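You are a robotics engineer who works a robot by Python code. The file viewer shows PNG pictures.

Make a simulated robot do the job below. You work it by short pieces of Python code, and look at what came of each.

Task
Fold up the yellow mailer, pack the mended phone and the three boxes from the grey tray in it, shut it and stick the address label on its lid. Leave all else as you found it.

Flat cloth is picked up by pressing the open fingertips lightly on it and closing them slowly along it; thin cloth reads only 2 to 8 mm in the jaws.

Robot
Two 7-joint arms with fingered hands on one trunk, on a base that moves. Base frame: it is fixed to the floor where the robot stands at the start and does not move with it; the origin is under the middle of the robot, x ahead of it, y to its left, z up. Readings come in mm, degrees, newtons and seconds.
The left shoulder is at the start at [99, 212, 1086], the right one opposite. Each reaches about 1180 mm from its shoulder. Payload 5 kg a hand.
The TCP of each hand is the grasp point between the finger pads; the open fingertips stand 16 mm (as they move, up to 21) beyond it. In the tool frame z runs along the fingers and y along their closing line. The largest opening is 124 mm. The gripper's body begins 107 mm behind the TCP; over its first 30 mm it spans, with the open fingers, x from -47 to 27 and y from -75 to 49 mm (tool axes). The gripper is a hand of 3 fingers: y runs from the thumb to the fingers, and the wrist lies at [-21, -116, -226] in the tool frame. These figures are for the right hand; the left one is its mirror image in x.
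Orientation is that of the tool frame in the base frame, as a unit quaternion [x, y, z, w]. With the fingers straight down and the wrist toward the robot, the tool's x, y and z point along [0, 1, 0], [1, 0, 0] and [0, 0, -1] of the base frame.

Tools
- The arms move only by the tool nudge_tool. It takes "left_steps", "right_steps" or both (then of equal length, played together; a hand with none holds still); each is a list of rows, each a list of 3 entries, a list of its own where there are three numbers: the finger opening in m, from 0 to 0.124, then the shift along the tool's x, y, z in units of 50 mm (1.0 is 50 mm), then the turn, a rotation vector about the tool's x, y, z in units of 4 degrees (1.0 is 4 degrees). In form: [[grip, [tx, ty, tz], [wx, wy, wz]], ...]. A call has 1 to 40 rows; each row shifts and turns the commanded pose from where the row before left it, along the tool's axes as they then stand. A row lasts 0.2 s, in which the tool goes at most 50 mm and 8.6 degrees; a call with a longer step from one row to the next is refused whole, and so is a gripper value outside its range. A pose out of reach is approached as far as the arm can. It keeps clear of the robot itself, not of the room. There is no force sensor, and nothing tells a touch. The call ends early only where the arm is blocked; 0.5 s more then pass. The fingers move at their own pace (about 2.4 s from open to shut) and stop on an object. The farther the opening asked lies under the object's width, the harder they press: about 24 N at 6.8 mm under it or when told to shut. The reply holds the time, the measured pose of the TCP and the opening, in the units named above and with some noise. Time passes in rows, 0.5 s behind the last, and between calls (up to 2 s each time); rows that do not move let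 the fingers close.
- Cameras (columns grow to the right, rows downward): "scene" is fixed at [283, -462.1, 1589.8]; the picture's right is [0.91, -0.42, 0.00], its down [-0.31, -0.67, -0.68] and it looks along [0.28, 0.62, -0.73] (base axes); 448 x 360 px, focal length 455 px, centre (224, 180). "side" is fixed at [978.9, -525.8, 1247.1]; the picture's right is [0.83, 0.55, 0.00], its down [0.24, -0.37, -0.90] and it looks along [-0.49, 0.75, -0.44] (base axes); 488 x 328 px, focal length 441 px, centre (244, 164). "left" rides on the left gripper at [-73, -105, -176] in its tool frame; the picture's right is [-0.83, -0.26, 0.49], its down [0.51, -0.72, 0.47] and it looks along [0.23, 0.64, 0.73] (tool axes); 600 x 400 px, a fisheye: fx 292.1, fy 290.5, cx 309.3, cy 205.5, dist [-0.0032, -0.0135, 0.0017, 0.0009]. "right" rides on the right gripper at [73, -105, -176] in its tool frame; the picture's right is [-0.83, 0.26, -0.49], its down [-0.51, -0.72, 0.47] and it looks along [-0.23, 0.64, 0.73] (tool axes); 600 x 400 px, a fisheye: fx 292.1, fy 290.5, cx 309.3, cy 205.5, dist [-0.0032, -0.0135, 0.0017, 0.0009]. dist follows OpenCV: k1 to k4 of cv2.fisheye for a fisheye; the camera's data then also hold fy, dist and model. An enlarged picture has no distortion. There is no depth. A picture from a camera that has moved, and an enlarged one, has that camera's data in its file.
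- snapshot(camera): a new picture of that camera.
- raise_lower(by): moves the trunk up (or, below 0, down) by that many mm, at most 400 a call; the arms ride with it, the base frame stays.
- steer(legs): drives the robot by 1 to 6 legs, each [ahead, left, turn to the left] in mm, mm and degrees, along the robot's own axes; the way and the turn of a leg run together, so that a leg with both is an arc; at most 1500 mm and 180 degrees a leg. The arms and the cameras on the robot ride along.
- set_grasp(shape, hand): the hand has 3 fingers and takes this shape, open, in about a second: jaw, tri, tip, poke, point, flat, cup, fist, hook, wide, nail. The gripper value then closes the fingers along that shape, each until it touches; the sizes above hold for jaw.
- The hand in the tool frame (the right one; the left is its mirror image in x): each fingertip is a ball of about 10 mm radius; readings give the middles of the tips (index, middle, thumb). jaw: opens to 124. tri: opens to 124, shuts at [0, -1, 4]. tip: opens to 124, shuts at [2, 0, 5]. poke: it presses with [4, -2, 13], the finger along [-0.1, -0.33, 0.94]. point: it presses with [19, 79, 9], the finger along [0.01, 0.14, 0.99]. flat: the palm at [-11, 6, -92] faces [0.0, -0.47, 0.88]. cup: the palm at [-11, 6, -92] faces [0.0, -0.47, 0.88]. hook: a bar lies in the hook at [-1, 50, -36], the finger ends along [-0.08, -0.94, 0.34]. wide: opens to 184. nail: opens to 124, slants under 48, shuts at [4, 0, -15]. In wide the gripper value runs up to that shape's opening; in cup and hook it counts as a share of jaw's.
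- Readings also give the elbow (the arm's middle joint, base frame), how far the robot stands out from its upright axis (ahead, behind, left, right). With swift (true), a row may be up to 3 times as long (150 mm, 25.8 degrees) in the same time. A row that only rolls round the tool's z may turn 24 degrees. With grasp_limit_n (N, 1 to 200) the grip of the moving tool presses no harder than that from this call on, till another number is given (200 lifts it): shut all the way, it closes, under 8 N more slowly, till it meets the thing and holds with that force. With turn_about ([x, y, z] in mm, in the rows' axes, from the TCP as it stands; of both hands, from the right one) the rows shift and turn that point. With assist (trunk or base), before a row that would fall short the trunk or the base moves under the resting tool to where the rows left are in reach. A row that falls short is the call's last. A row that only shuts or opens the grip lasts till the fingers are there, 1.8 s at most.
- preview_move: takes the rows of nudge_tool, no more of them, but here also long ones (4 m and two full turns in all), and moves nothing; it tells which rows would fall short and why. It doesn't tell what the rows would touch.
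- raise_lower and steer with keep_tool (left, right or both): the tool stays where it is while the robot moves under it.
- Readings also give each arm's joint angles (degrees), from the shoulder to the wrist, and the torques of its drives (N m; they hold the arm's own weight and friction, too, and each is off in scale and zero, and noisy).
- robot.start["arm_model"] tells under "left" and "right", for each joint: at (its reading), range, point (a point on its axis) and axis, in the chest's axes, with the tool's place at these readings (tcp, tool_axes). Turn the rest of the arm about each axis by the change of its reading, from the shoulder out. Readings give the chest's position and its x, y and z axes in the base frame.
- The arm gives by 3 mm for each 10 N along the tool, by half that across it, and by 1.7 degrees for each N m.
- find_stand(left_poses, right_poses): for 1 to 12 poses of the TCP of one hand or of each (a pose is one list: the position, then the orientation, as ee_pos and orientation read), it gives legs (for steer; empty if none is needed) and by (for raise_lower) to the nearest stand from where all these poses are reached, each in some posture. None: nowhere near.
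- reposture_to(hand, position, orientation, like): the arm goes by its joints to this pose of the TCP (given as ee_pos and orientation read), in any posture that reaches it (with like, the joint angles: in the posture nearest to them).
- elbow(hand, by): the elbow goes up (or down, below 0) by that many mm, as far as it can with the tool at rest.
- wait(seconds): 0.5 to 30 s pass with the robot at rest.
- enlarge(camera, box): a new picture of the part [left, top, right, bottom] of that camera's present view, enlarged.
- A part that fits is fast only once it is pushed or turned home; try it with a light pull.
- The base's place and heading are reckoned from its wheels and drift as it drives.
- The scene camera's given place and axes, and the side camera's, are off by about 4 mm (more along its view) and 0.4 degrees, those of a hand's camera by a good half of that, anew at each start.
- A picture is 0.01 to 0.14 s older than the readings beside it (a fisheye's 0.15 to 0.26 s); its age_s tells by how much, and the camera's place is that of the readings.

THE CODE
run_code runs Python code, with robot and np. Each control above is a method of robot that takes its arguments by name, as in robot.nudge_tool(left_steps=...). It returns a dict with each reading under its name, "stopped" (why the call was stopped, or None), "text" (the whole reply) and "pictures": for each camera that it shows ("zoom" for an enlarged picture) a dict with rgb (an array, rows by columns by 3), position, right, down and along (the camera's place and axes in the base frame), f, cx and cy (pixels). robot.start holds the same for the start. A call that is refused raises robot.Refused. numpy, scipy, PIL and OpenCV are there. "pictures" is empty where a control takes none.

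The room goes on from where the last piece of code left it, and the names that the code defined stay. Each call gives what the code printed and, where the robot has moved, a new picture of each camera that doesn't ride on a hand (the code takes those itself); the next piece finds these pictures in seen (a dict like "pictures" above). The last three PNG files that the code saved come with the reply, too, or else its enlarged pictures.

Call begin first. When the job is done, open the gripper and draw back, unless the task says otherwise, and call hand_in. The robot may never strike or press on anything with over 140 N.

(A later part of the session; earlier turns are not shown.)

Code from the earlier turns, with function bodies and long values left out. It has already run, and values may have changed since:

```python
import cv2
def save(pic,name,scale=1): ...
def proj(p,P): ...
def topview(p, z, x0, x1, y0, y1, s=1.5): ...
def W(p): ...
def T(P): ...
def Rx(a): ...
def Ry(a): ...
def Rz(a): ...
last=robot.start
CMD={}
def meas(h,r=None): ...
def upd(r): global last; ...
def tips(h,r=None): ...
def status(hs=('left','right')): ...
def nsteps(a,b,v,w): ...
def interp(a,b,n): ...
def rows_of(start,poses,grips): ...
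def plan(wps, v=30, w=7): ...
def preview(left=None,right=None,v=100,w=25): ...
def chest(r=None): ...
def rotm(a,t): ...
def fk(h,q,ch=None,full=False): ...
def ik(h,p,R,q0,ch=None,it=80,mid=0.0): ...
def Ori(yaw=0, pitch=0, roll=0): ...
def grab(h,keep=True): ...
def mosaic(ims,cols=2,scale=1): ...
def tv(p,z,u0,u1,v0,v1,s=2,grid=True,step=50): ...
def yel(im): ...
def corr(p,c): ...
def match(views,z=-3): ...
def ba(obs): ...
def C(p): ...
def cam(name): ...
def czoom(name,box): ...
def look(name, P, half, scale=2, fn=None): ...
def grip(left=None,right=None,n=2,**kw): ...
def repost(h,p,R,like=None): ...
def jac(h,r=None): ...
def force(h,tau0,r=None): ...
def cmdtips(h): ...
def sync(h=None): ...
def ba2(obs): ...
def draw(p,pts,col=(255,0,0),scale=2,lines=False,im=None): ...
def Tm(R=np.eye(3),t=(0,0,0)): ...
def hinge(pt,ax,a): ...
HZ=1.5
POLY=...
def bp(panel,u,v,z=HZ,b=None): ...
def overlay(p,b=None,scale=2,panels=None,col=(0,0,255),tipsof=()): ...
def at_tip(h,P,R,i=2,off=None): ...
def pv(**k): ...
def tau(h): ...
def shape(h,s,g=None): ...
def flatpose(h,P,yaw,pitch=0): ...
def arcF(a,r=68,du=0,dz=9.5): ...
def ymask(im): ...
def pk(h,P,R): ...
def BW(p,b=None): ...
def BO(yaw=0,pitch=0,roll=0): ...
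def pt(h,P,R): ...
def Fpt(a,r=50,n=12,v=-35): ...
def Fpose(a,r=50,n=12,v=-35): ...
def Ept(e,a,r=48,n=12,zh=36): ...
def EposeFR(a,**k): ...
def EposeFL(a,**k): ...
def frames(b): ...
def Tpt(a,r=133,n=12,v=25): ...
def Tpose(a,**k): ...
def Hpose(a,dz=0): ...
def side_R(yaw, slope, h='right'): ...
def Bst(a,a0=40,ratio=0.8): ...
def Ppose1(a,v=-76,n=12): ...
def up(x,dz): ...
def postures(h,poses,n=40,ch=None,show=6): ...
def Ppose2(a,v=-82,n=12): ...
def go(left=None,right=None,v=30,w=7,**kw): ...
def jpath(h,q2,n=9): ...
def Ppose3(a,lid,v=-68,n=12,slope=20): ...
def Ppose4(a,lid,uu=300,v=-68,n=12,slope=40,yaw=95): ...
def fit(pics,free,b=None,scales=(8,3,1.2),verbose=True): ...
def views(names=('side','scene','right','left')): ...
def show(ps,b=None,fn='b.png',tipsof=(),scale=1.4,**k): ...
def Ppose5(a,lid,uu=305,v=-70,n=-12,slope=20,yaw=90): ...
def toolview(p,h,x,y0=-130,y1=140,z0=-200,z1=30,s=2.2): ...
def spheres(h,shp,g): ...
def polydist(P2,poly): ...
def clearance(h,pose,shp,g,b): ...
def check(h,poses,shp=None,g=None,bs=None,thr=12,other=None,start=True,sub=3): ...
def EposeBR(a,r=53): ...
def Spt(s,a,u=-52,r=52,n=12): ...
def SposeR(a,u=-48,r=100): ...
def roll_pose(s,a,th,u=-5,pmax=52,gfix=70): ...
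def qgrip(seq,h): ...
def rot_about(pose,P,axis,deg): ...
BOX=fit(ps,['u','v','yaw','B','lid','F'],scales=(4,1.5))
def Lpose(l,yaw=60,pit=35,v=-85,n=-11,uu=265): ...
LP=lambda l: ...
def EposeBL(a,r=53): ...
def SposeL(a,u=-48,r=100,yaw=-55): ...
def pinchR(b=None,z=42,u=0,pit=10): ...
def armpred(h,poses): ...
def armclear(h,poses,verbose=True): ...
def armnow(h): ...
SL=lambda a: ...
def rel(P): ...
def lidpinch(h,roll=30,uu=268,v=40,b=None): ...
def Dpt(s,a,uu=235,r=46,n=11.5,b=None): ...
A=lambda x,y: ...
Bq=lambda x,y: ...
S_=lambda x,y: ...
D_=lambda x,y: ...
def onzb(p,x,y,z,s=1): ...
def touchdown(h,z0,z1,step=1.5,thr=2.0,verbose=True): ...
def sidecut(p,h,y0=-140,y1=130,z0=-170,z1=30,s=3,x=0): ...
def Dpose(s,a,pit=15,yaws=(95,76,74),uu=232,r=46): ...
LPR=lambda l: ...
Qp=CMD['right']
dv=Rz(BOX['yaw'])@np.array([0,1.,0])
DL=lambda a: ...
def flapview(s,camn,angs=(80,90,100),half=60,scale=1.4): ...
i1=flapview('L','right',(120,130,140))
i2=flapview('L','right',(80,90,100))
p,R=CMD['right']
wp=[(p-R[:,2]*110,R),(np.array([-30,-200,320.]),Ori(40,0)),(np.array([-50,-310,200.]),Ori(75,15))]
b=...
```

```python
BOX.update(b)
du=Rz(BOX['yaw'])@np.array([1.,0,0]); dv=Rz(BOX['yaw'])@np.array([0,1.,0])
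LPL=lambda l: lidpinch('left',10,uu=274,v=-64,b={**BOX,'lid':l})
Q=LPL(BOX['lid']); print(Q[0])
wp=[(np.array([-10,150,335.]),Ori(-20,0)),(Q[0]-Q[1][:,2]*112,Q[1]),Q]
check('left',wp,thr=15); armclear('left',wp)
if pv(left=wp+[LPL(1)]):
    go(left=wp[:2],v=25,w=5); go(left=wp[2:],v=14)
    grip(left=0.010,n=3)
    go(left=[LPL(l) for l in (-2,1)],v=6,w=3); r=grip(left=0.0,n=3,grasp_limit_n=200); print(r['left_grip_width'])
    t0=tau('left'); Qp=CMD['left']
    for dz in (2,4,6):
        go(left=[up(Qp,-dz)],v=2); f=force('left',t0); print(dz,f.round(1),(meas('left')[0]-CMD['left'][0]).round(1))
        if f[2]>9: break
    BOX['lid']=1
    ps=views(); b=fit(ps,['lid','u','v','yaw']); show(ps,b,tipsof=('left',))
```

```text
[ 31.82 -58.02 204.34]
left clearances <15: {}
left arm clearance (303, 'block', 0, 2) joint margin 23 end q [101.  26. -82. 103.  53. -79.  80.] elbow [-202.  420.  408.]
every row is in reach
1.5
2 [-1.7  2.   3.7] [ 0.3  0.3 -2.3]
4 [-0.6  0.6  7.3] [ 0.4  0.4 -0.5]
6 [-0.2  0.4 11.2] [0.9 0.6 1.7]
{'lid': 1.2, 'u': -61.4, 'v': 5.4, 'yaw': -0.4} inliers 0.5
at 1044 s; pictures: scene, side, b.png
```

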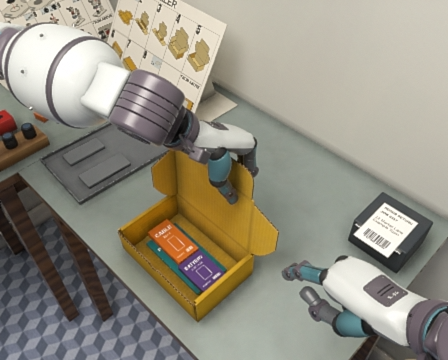

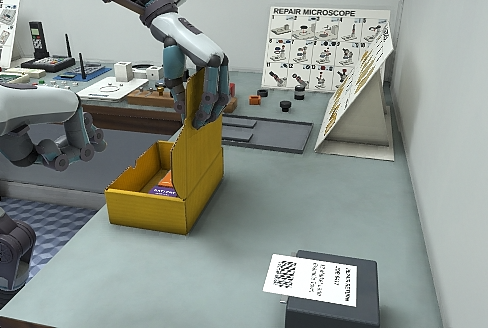

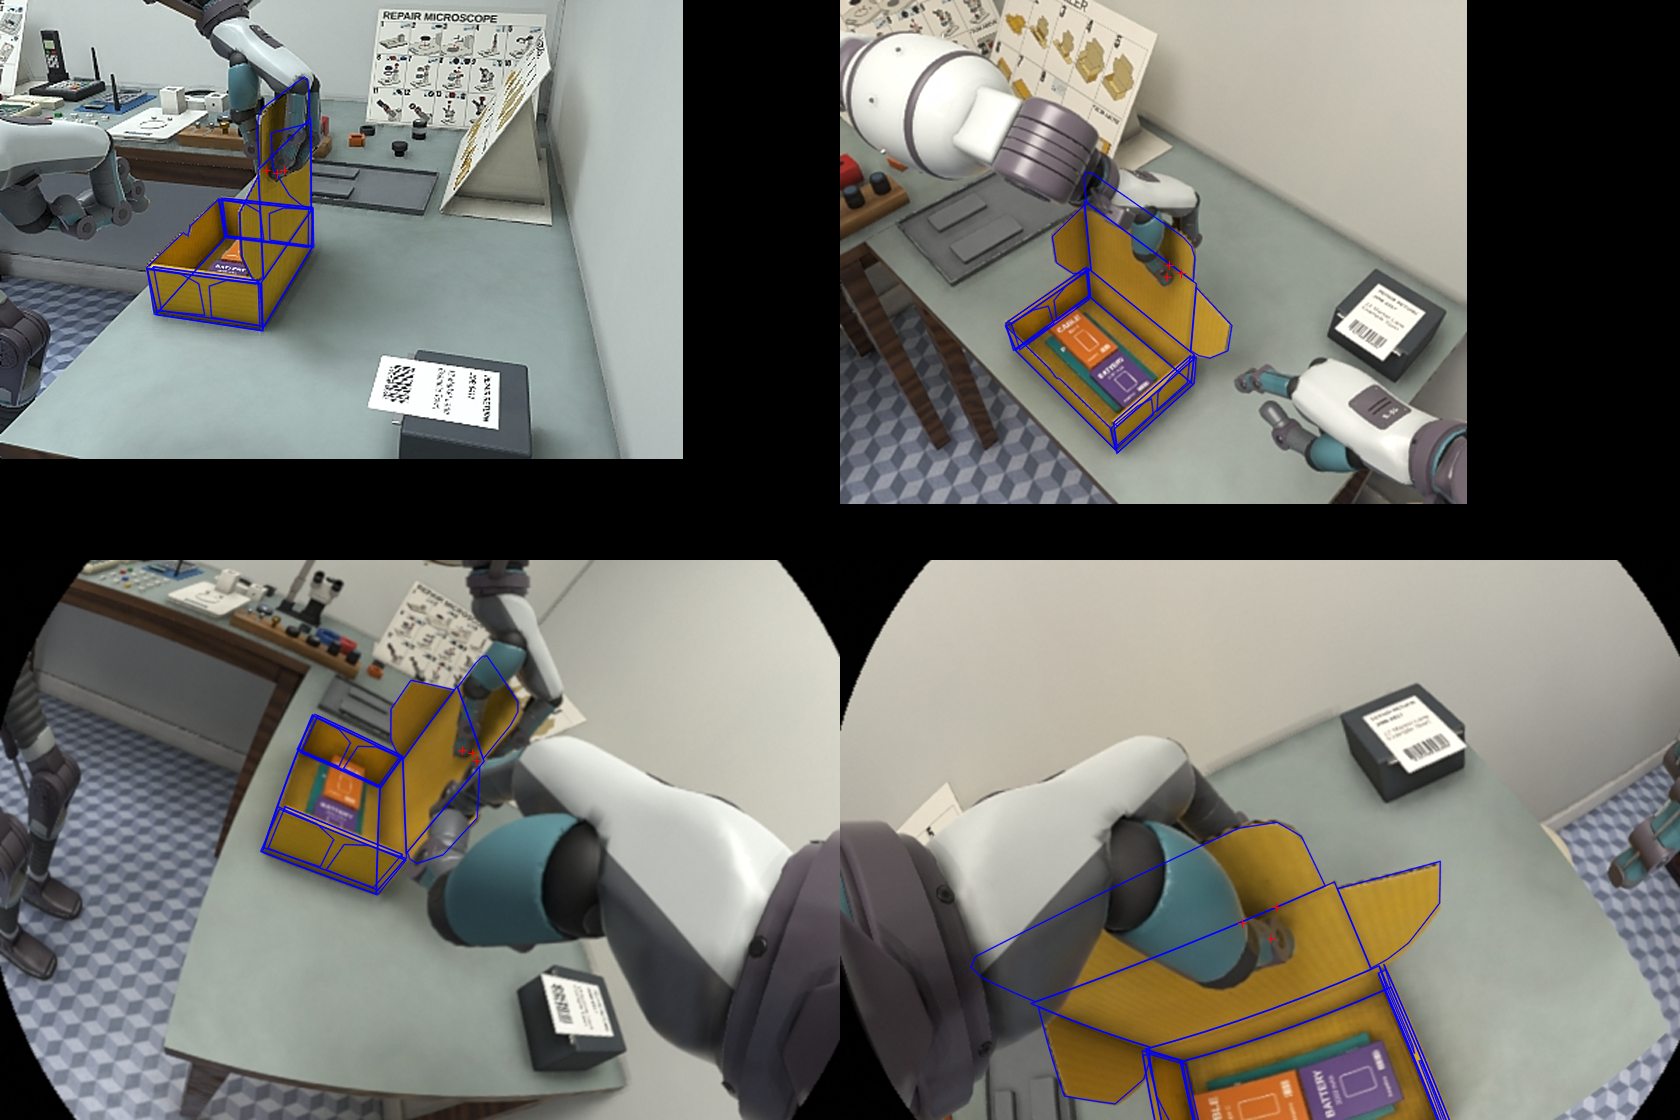

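```python
BOX.update(b)
DR=lambda a: Dpose('R',a,20,(95,78,74),r=48)
D0=DR(-18)
wp=[(D0[0]-dv*55,D0[1]),D0]
check('right',wp,thr=25); armclear('right',wp)
seq=[DR(a) for a in (0,15,30,45,55,70,85,100,112,120,126)]
check('right',seq,bs=[{**BOX,'dR':a} for a in (0,15,30,45,55,70,85,100,112,120,126)],thr=25)
if pv(right=wp+seq+[DR(138)]):
    go(right=wp[:1],v=25,w=5); go(right=wp[1:],v=12); go(right=seq,v=6); status()
    i1=flapview('R','left',(116,126,136))
    go(right=[DR(a) for a in (112,98,85,70,62)],v=9)
    i2=flapview('R','left',(70,80,90))
    save(mosaic([i1,i2]),'b.png')
```

```text
right clearances <25: {'dR': (14.9, 'idxtip', 1)}
right arm clearance (205, 'label', 1, 1) joint margin 26 end q [ 73.  41. -41.  71. 112. -85. -79.] elbow [-332. -479.  276.]
right clearances <25: {'dR': (-0.5, 'idxtip', 8)}
every row is in reach
left pos [ 18.2  -58.41 199.7 ] err [ 0.89 -0.52  0.32] rerr [-0.31 -0.14 -0.01] grip 2.1 jaw
   joints [99.9, 27.8, -84.2, 108.3, 44.2, -78.0, 85.4] elbow [-208.  432.  401.]
right pos [ -34.43 -157.09  134.6 ] err [-3.53 -1.33  0.85] rerr [ 0.27 -0.09  0.35] grip 0.0 point
   joints [57.2, 54.4, -39.1, 103.5, 104.0, -55.7, -52.5] elbow [-449. -559.  268.]
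at 1055 s; pictures: scene, side, b.png
```

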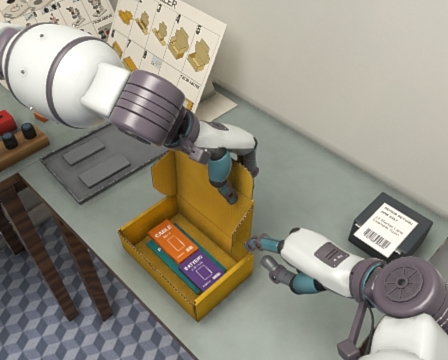

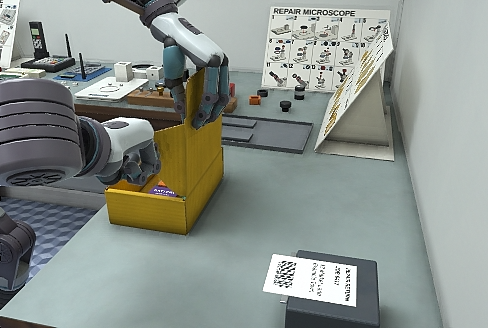

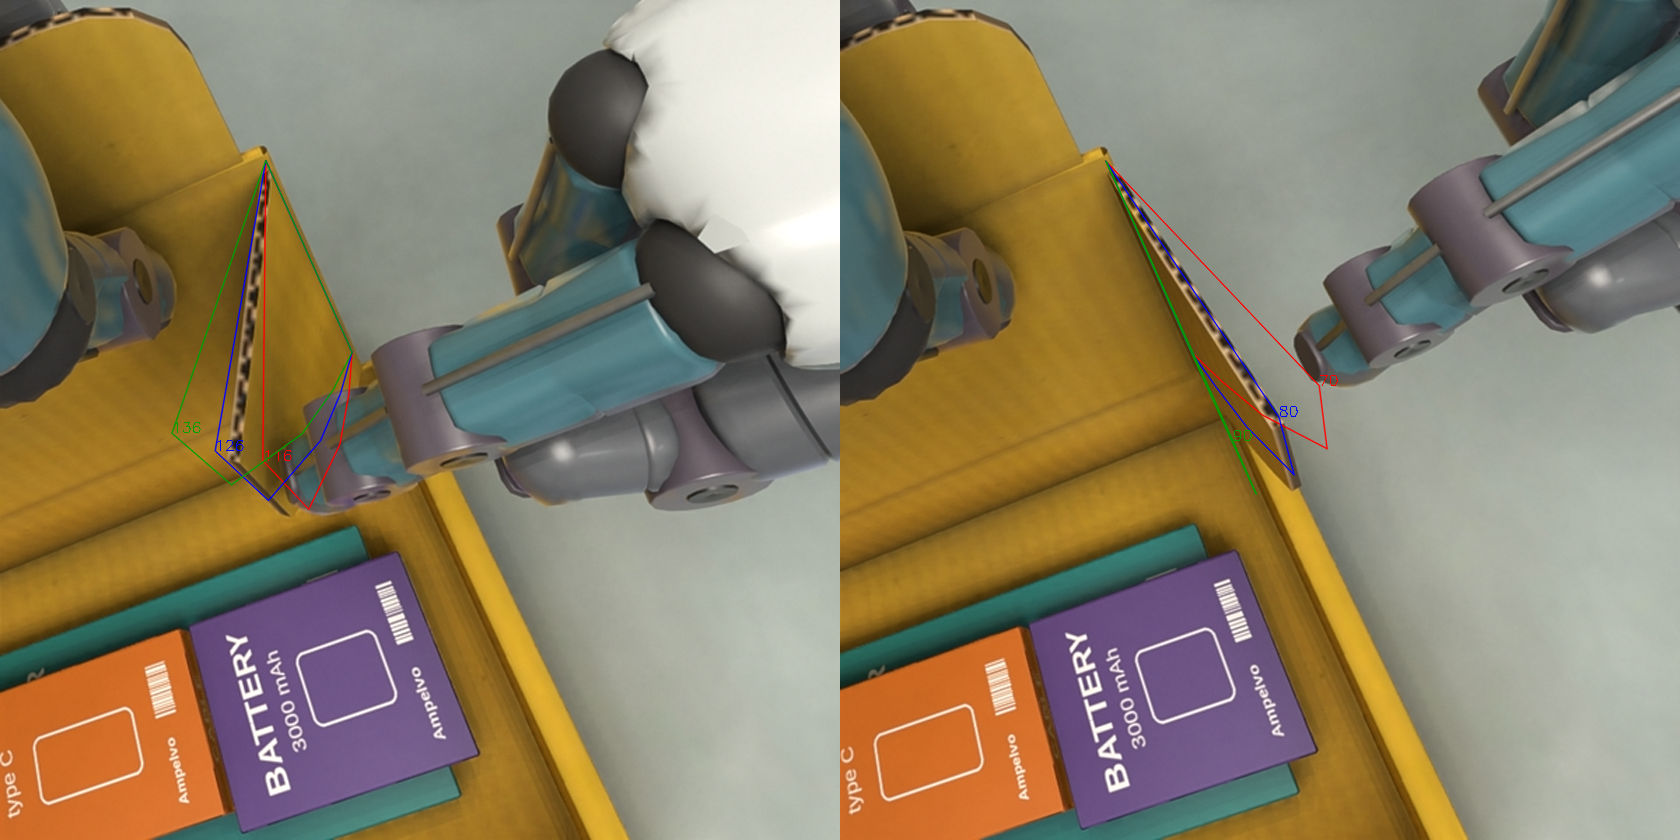

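```python
go(right=[DR(a) for a in (80,100,115,126,131,135)],v=6)
i1=flapview('R','left',(120,130,140))
go(right=[DR(a) for a in (118,100,85,70,62)],v=9)
i2=flapview('R','left',(80,90,100))
save(mosaic([i1,i2]),'b.png')
```

```text
at 1061 s; pictures: scene, side, b.png
```

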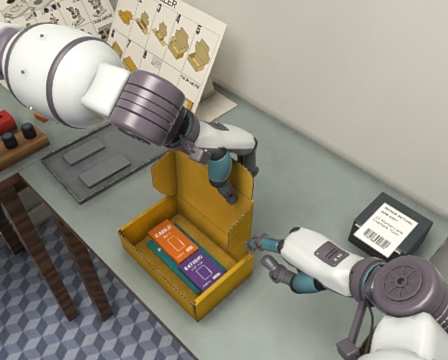

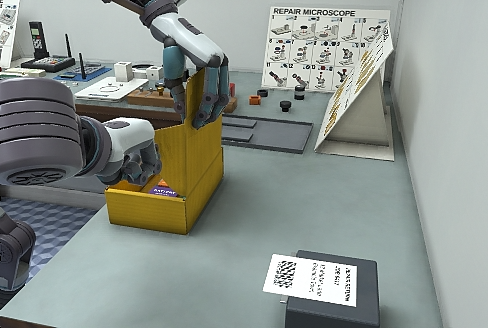

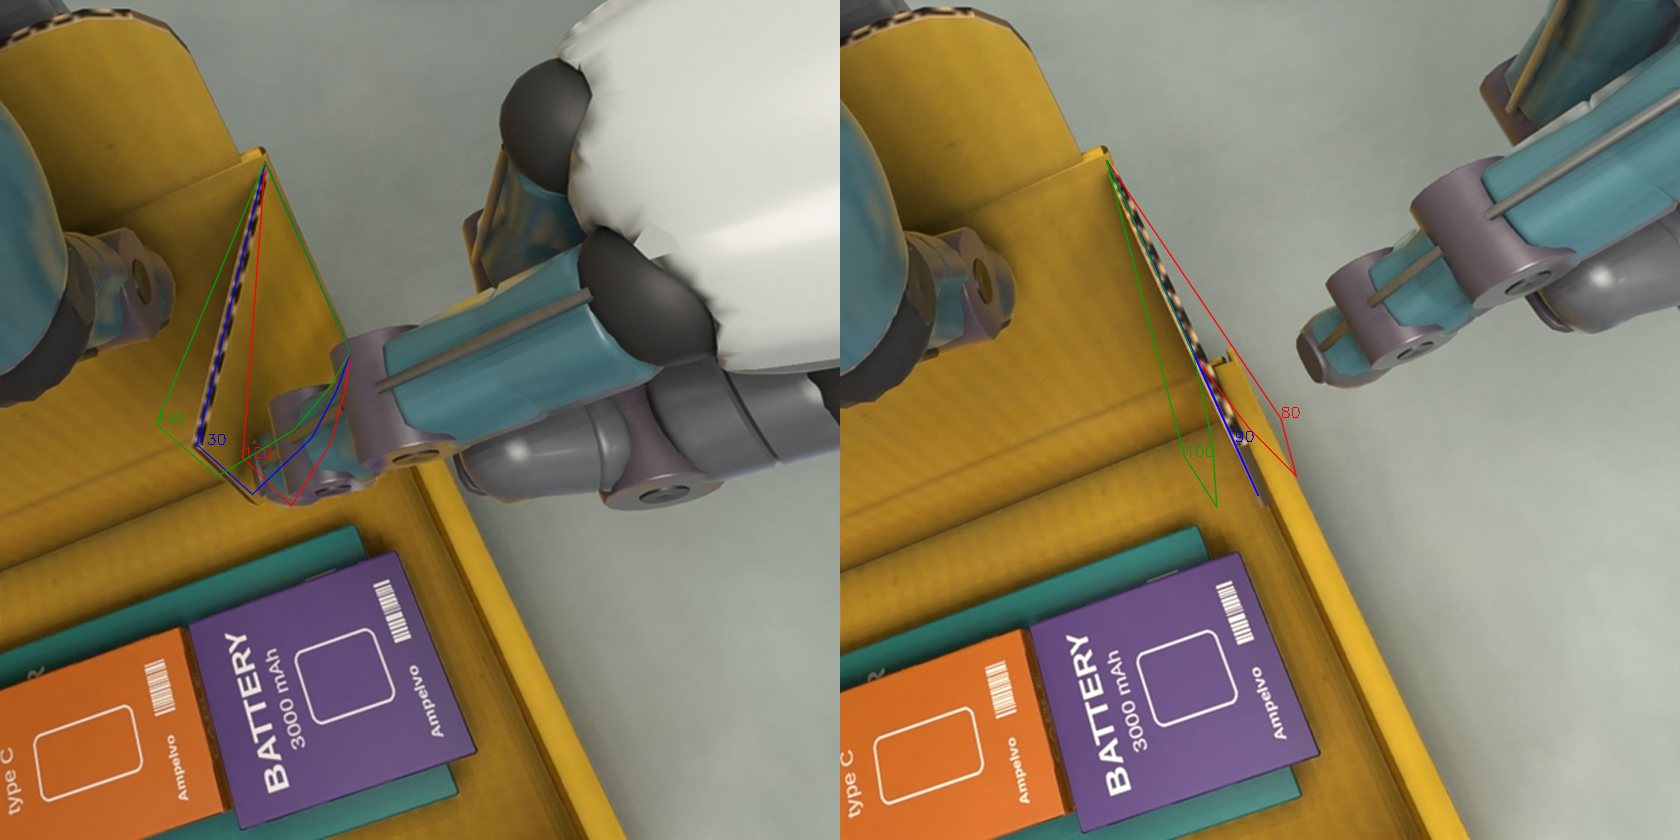

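```python
BOX['dR']=89.5
p,R=CMD['right']; go(right=[(p-dv*40,R),(np.array([-90,-300,190.]),Ori(70,20))],v=20,w=5)
def tuckpinch(th,roll=25,r=44,v=0,lag=0.1,b=None):
    b={**(b or BOX),'tuck':th}; lam=90-(b['B']+b['lid'])
    R=Ori(b['yaw'],-lam+th*(1-lag))@Ry(roll)
    if (R[:,2]@Rz(b['yaw'])[:,1])>0: R=Ori(b['yaw'],-lam+th*(1-lag))@Ry(-roll)
    P=bp('tuck',288+r,v,HZ,b); return (P-R@np.array([0,0,4.]),R)
ths=[0,15,30,45,60,75,90,103]
for roll in (10,25,40):
    seq=[tuckpinch(t,roll) for t in ths]; print(roll,seq[0][0].round(),seq[-1][0].round())
    check('left',seq,'jaw',0.003,bs=[{**BOX,'tuck':t} for t in ths],start=False,thr=25)
    armclear('left',seq); pv(left=seq)
```

```text
10 [ 18.   6. 263.] [-30.   6. 206.]
left clearances <25: {'tuck': (-0.8, 'midtip', 7)}
left arm clearance (46, 'table', 1, 7) joint margin 14 end q [  82.   32. -110.  108.  -79.  -95.  114.] elbow [-280.  466.  274.]
every row is in reach
25 [ 18.   7. 263.] [-30.   7. 206.]
left clearances <25: {'tuck': (-1.5, 'midtip', 7), 'F': (19.5, 'wrist', 7), 'lid': (24.7, 'midtip', 7), 'FL': (19.8, 'wrist', 7), 'L': (20.9, 'wrist', 7)}
left arm clearance (35, 'table', 1, 7) joint margin 15 end q [ 66.  40. -87. 108. -96. -68. 130.] elbow [-373.  518.  213.]
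every row is in reach
40 [ 18.   7. 263.] [-29.   8. 206.]
left clearances <25: {'lid': (21.6, 'midtip', 7), 'tuck': (-2.0, 'midtip', 7), 'F': (12.4, 'wrist', 7), 'FL': (12.7, 'wrist', 7), 'L': (11.4, 'wrist', 7), 'sL': (14.9, 'wrist', 7), 'iL': (19.7, 'wrist', 7)}
left arm clearance (4, 'block', 0, 6) joint margin 11 end q [  47.   38.  -58.  105. -127.  -44.  161.] elbow [-463.  509.  144.]
every row is in reach
at 1063 s; pictures: scene, side
```

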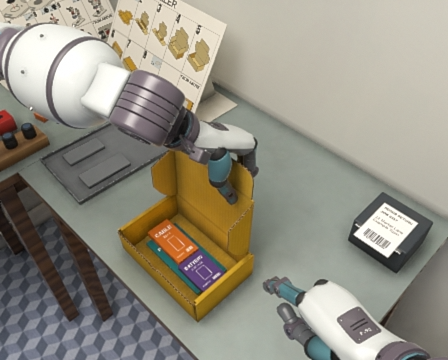

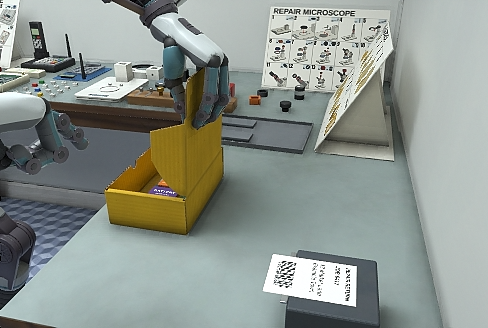

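```python
TP_=lambda t: tuckpinch(t,12,r=44,lag=0.12,b={**BOX,'lid':1-0.17*t})
TB_=lambda t: {**BOX,'lid':1-0.17*t,'tuck':t}
seq=[TP_(t) for t in ths]
check('left',seq,'jaw',0.003,bs=[TB_(t) for t in ths],start=False,thr=40); armclear('left',seq)
if pv(left=seq):
    go(left=[Qp],v=3); grip(left=0.02,n=3)
    go(left=[TP_(0)],v=12); r=grip(left=0.0,n=3,grasp_limit_n=20); print(r['left_grip_width'])
    go(left=[TP_(t) for t in (6,12,20,30,40,50)],v=5,w=3); status(('left',))
    ps=views(); b=fit(ps,['lid','tuck','u','v','yaw'],b=TB_(50)); show(ps,b,tipsof=('left',))
```

```text
left clearances <40: {'lid': (27.4, 'midtip', 7), 'tuck': (-1.1, 'midtip', 7)}
left arm clearance (119, 'table', 1, 7) joint margin 17 end q [  83.   37. -100.  116.  -58.  -80.  111.] elbow [-291.  497.  290.]
every row is in reach
0.1
left pos [  6.55   4.3  255.1 ] err [-1.53 -1.45  4.94] rerr [-0.2  -0.13 -0.15] grip 0.1 jaw
   joints [94.3, 39.2, -88.4, 126.9, 0.1, -77.4, 96.1] elbow [-264.  515.  373.]
{'lid': -0.0, 'tuck': 25.1, 'u': -61.4, 'v': 4.4, 'yaw': -0.8} inliers 0.59
at 1073 s; pictures: scene, side, b.png
```

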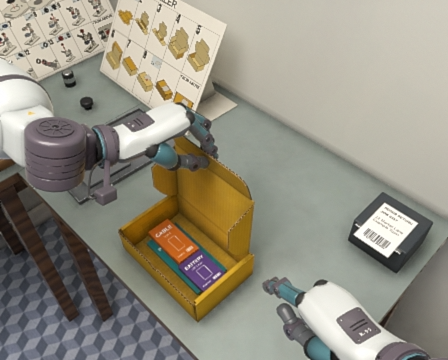

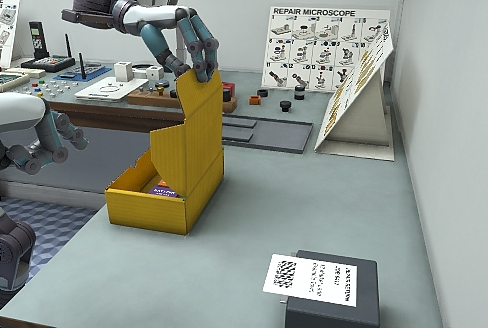

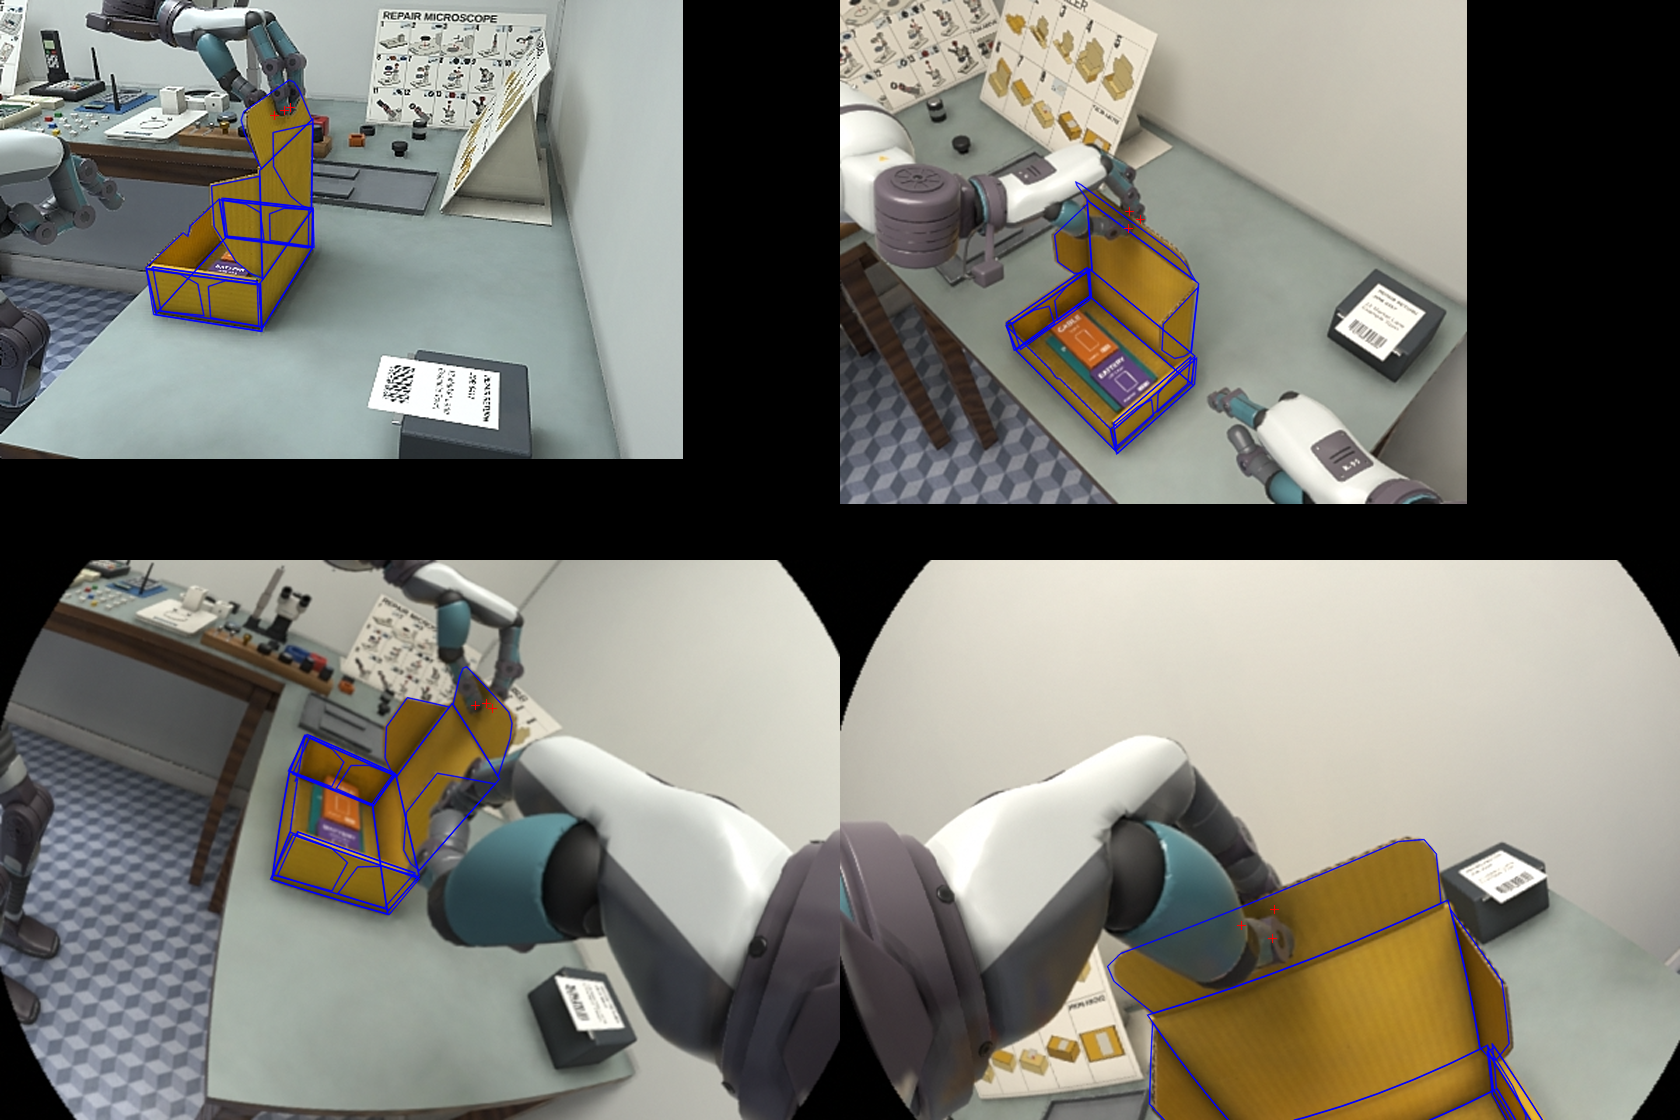

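```python
TP_=lambda t: tuckpinch(t,12,r=40,lag=0.2,b={**BOX,'lid':1-0.17*t})
t0=tau('left')
for t in (56,64,72):
    go(left=[TP_(t)],v=4,w=3); print(t,(meas('left')[0]-CMD['left'][0]).round(1),force('left',t0).round(1),last['left_grip_width'])
ps=views(); b=fit(ps,['lid','tuck','u','v','yaw'],b=TB_(62),scales=(12,6,3,1.2)); show(ps,b,tipsof=('left',))
```

```text
56 [-2.8  0.2  8.6] [0.9 1.2 4.5] 0.1
64 [-3.5  0.4  7.1] [2.5 0.8 1.8] 0.1
72 [-1.6 -0.1  4.1] [ 3.1  1.3 -1.2] 0.1
{'lid': -8.4, 'tuck': 59.6, 'u': -61.0, 'v': 5.5, 'yaw': -0.7} inliers 0.58
at 1075 s; pictures: scene, side, b.png
```

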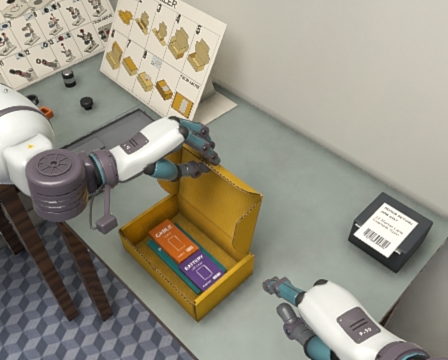

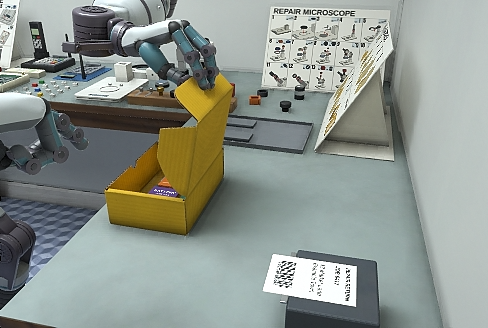

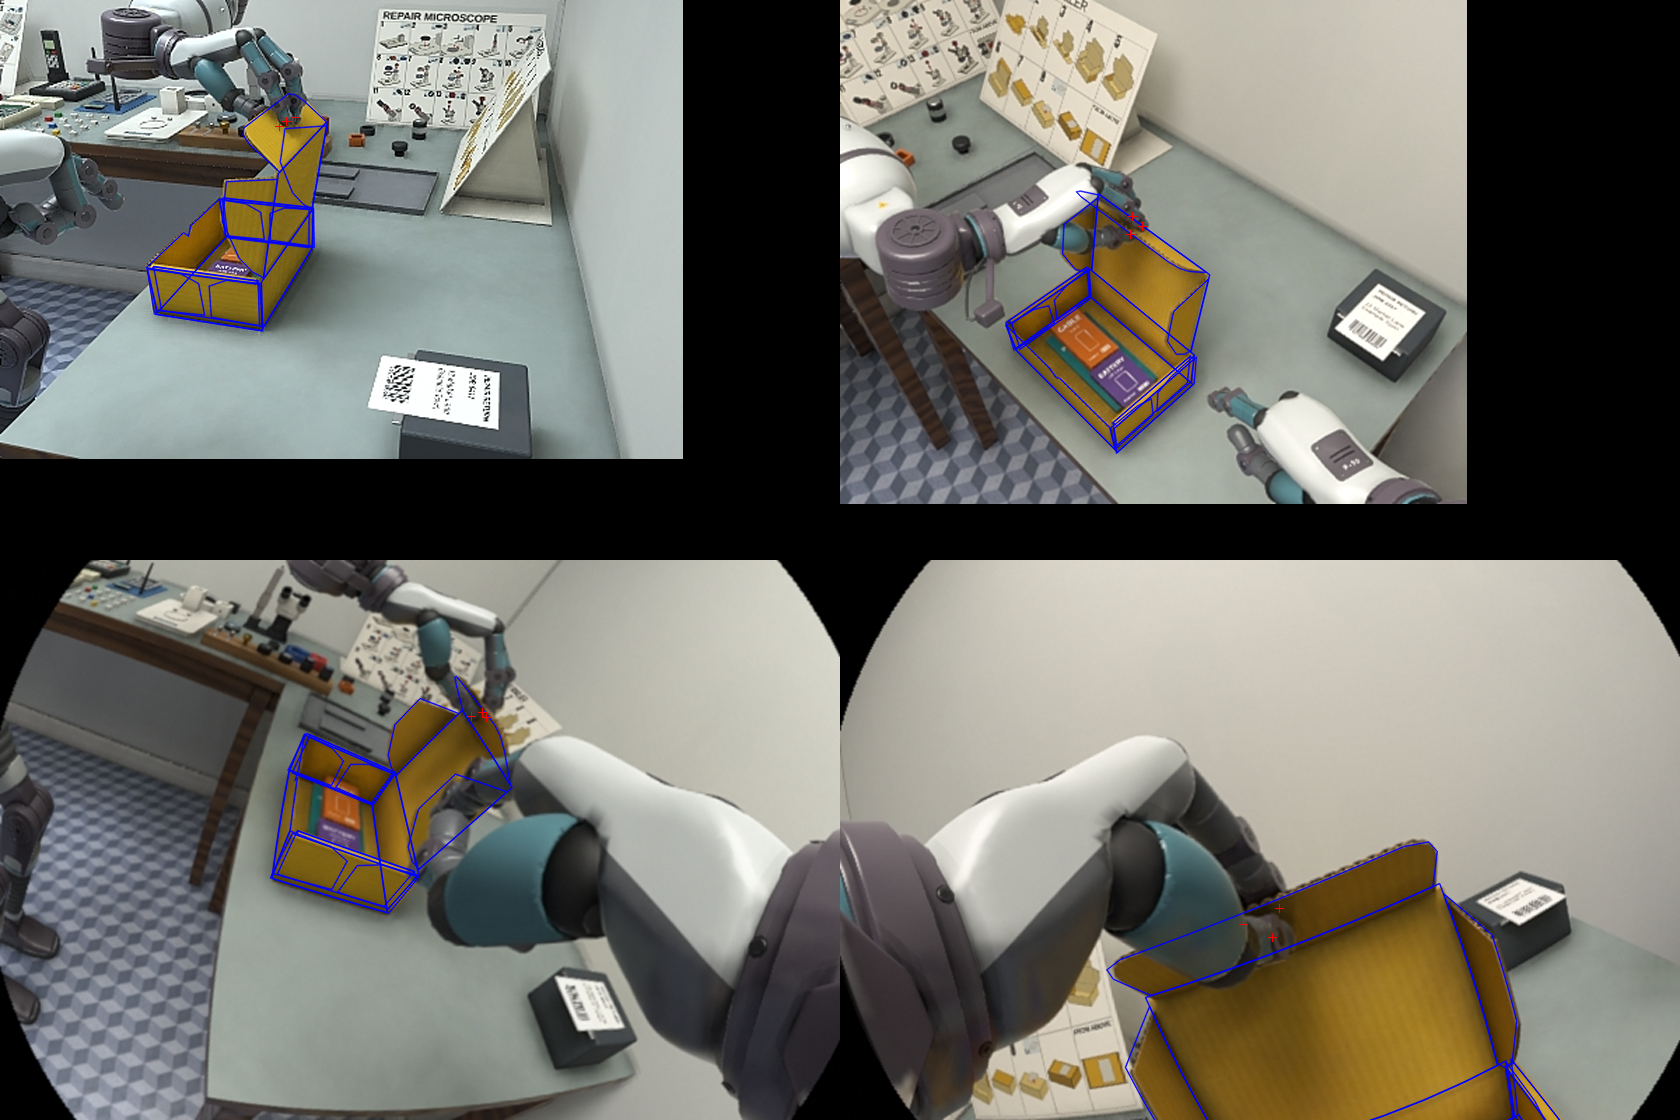

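```python
seq=[TP_(t) for t in (82,92,100,106)]
armclear('left',seq)
if pv(left=seq):
    go(left=seq,v=4,w=3); print((meas('left')[0]-CMD['left'][0]).round(1),last['left_grip_width'])
    ps=views(); b=fit(ps,['lid','tuck','u','v','yaw'],b=TB_(100),scales=(12,6,3,1.2)); show(ps,b,tipsof=('left',))
```

```text
left arm clearance (143, 'table', 1, 3) joint margin 19 end q [ 83.  37. -98. 117. -50. -78. 109.] elbow [-292.  501.  297.]
every row is in reach
[-0.6  1.3  0.4] 0.1
{'lid': -15.7, 'tuck': 104.9, 'u': -61.0, 'v': 6.4, 'yaw': -0.6} inliers 0.59
at 1078 s; pictures: scene, side, b.png
```

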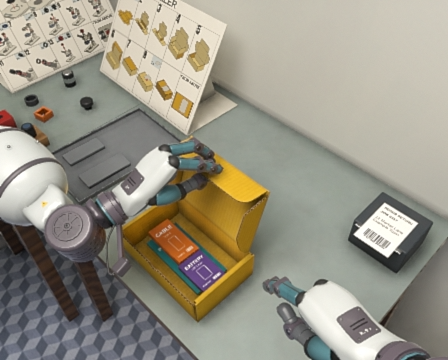

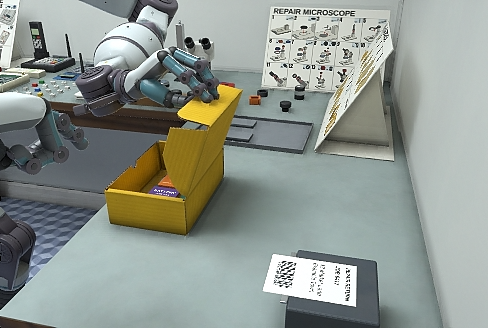

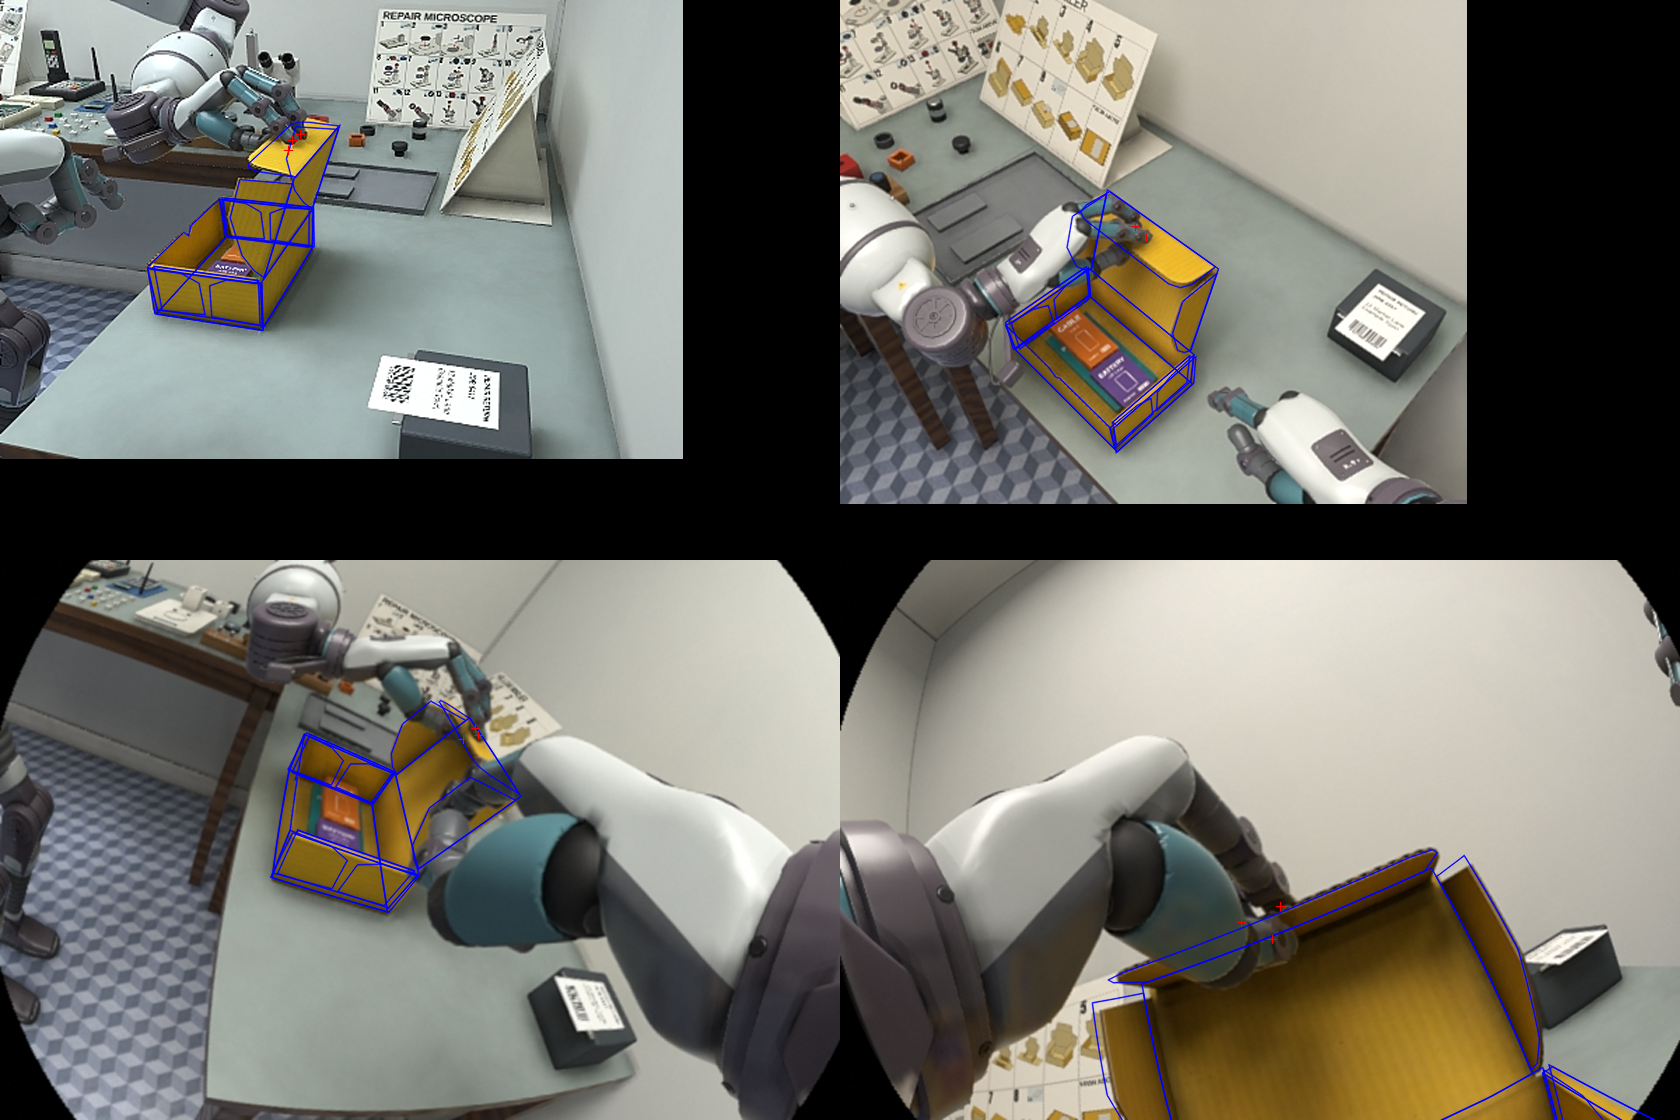

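```python
go(left=[TP_(t) for t in (95,84,72,66)],v=6,w=4)
grip(left=0.036,n=3,grasp_limit_n=200)
p,R=CMD['left']
wp=[(p-R[:,2]*55,R),(np.array([-70,200,300.]),Ori(-45,20))]
check('left',wp,bs=TB_(66),thr=15)
if pv(left=wp):
    go(left=wp[:1],v=12); go(left=wp[1:],v=25,w=5)
    shape('left','point')
    ps=views(); b=fit(ps,['lid','tuck','u','v','yaw'],b={**TB_(66),'lid':-6},scales=(12,6,3,1.2)); show(ps,b)
```

```text
left clearances <15: {'tuck': (12.6, 'thbtip', 0)}
every row is in reach
left point 119.0 [[-18.4, 78.4, -1.6], [14.6, -9.0, -69.0], [-22.5, 36.9, -33.5]]
{'lid': -6.3, 'tuck': 64.3, 'u': -60.4, 'v': 5.5, 'yaw': -0.7} inliers 0.6
at 1093 s; pictures: scene, side, b.png
```

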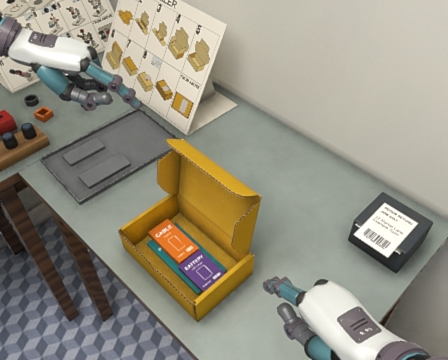

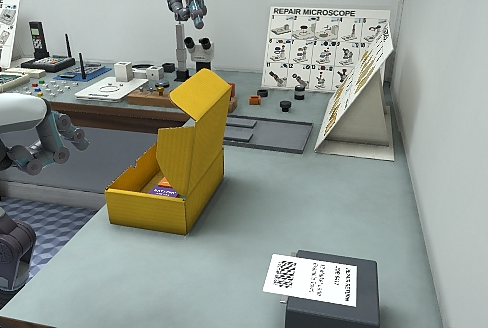

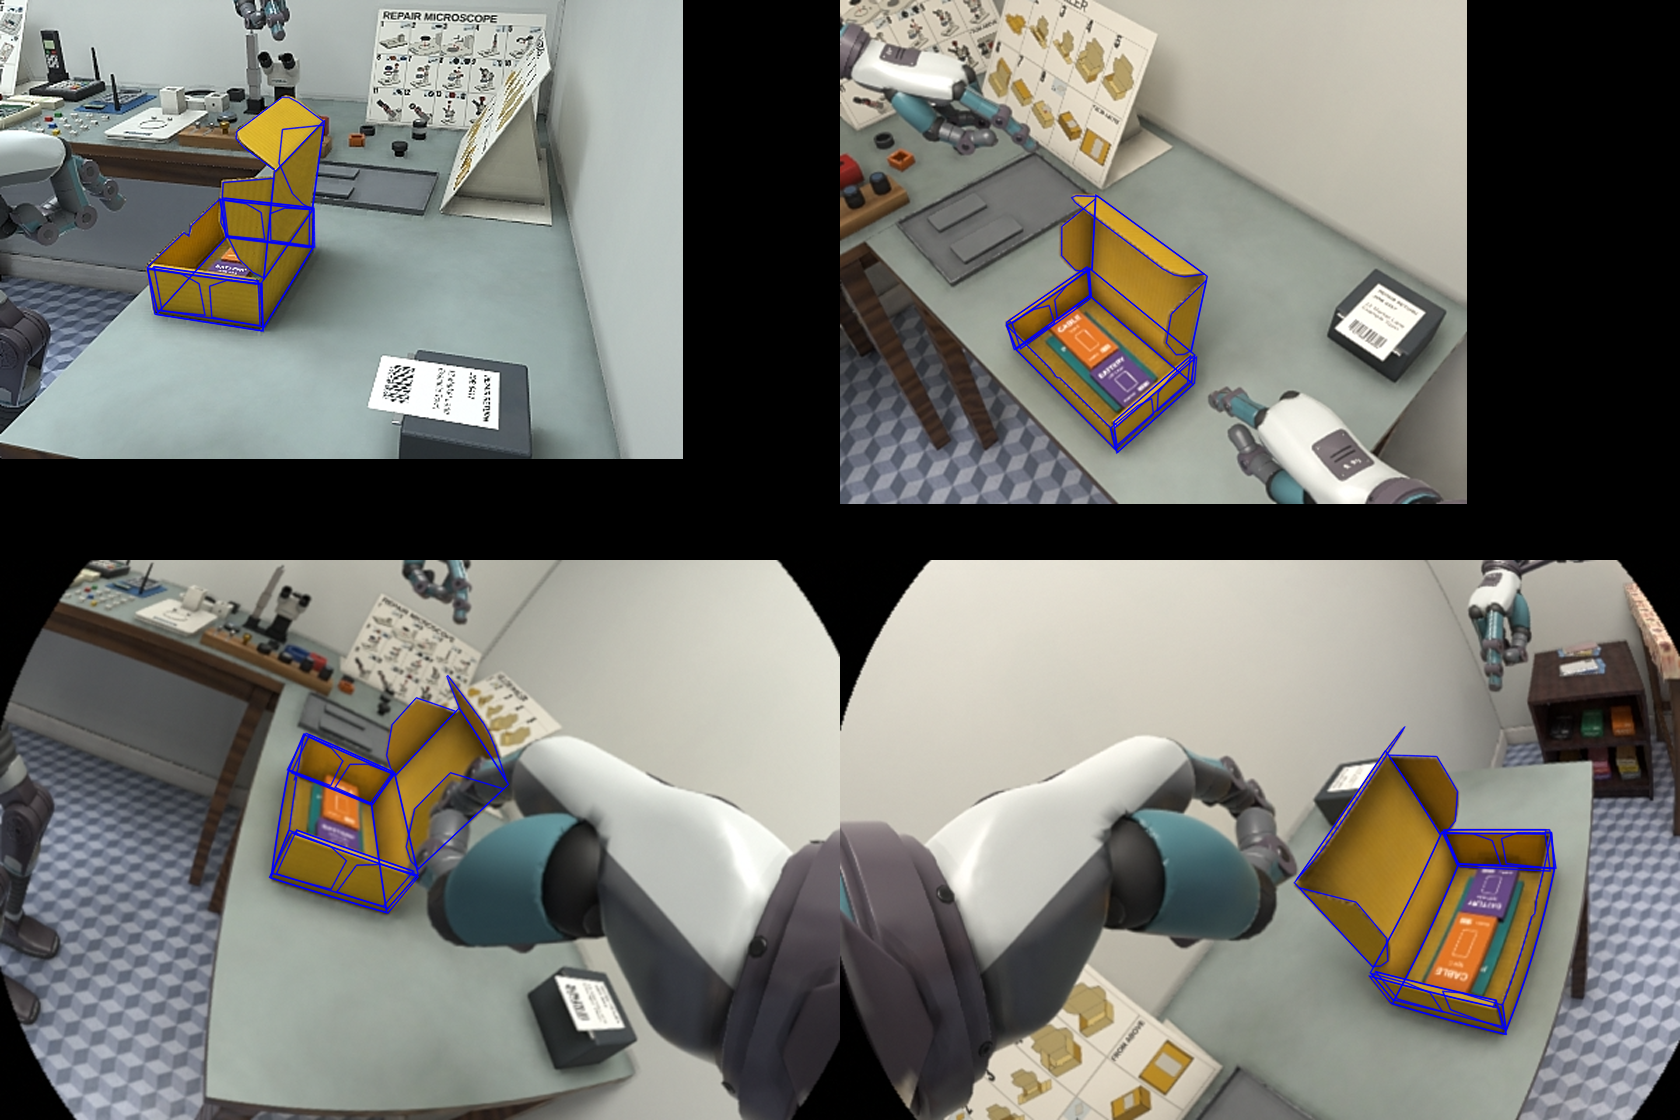

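```python
BOX.update(b)
def LB(phi,**k): return {**BOX,'lid':180-BOX['B']-phi,**k}
def CL(phi,uu=266,v=20): return pt('left',bp('lid',uu,v,HZ-11.3,LB(phi)),BO(np.interp(phi,[30,95],[-88,-100]),np.interp(phi,[0,95],[5,15])))
C0=CL(108)
wp=[(np.array([30,215,290.]),Ori(-85,15)),(C0[0]+[10,60,60],C0[1]),C0]
check('left',wp,thr=25); armclear('left',wp+[CL(x) for x in (90,60,30,0)])
phs=[98,90,80,70,60,45,30,15,0]
check('left',[CL(x) for x in phs],bs=[LB(x) for x in phs],thr=15,start=False)
if pv(left=wp+[CL(x) for x in phs]):
    go(left=wp[:2],v=22,w=5); go(left=wp[2:],v=14)
    go(left=[CL(x) for x in (100,92,84,76,70)],v=7); t0=tau('left')
    go(left=[CL(x) for x in (65,60,55)],v=4); print(force('left',t0).round(1)); status(('left',))
    ps=views(); b=fit(ps,['lid','tuck','u','v','yaw'],b=LB(55),scales=(12,6,3,1.2)); show(ps,b)
```

```text
left clearances <25: {'lid': (20.0, 'idx2', 2), 'tuck': (20.1, 'idx2', 2), 'dL': (23.2, 'thb2', 2)}
left arm clearance (112, 'card3', 1, 2) joint margin 21 end q [ 113.   48. -116.  107.  117.  -31.  -52.] elbow [-291.  572.  481.]
left clearances <15: {'lid': (-0.4, 'idx2', 0), 'tuck': (-0.4, 'idx2', 0), 'dL': (5.3, 'thb2', 0)}
every row is in reach
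[ 1.5 -0.3  2.4]
left pos [-20.98  99.24 160.6 ] err [ 0.22 -0.48 -2.77] rerr [-0.39  0.36 -0.21] grip 119.1 point
   joints [109.2, 47.0, -101.2, 97.3, 129.5, -46.3, -65.0] elbow [-284.  567.  467.]
{'lid': 36.4, 'tuck': 59.6, 'u': -60.6, 'v': 4.5, 'yaw': -0.6} inliers 0.59
at 1104 s; pictures: scene, side, b.png
```

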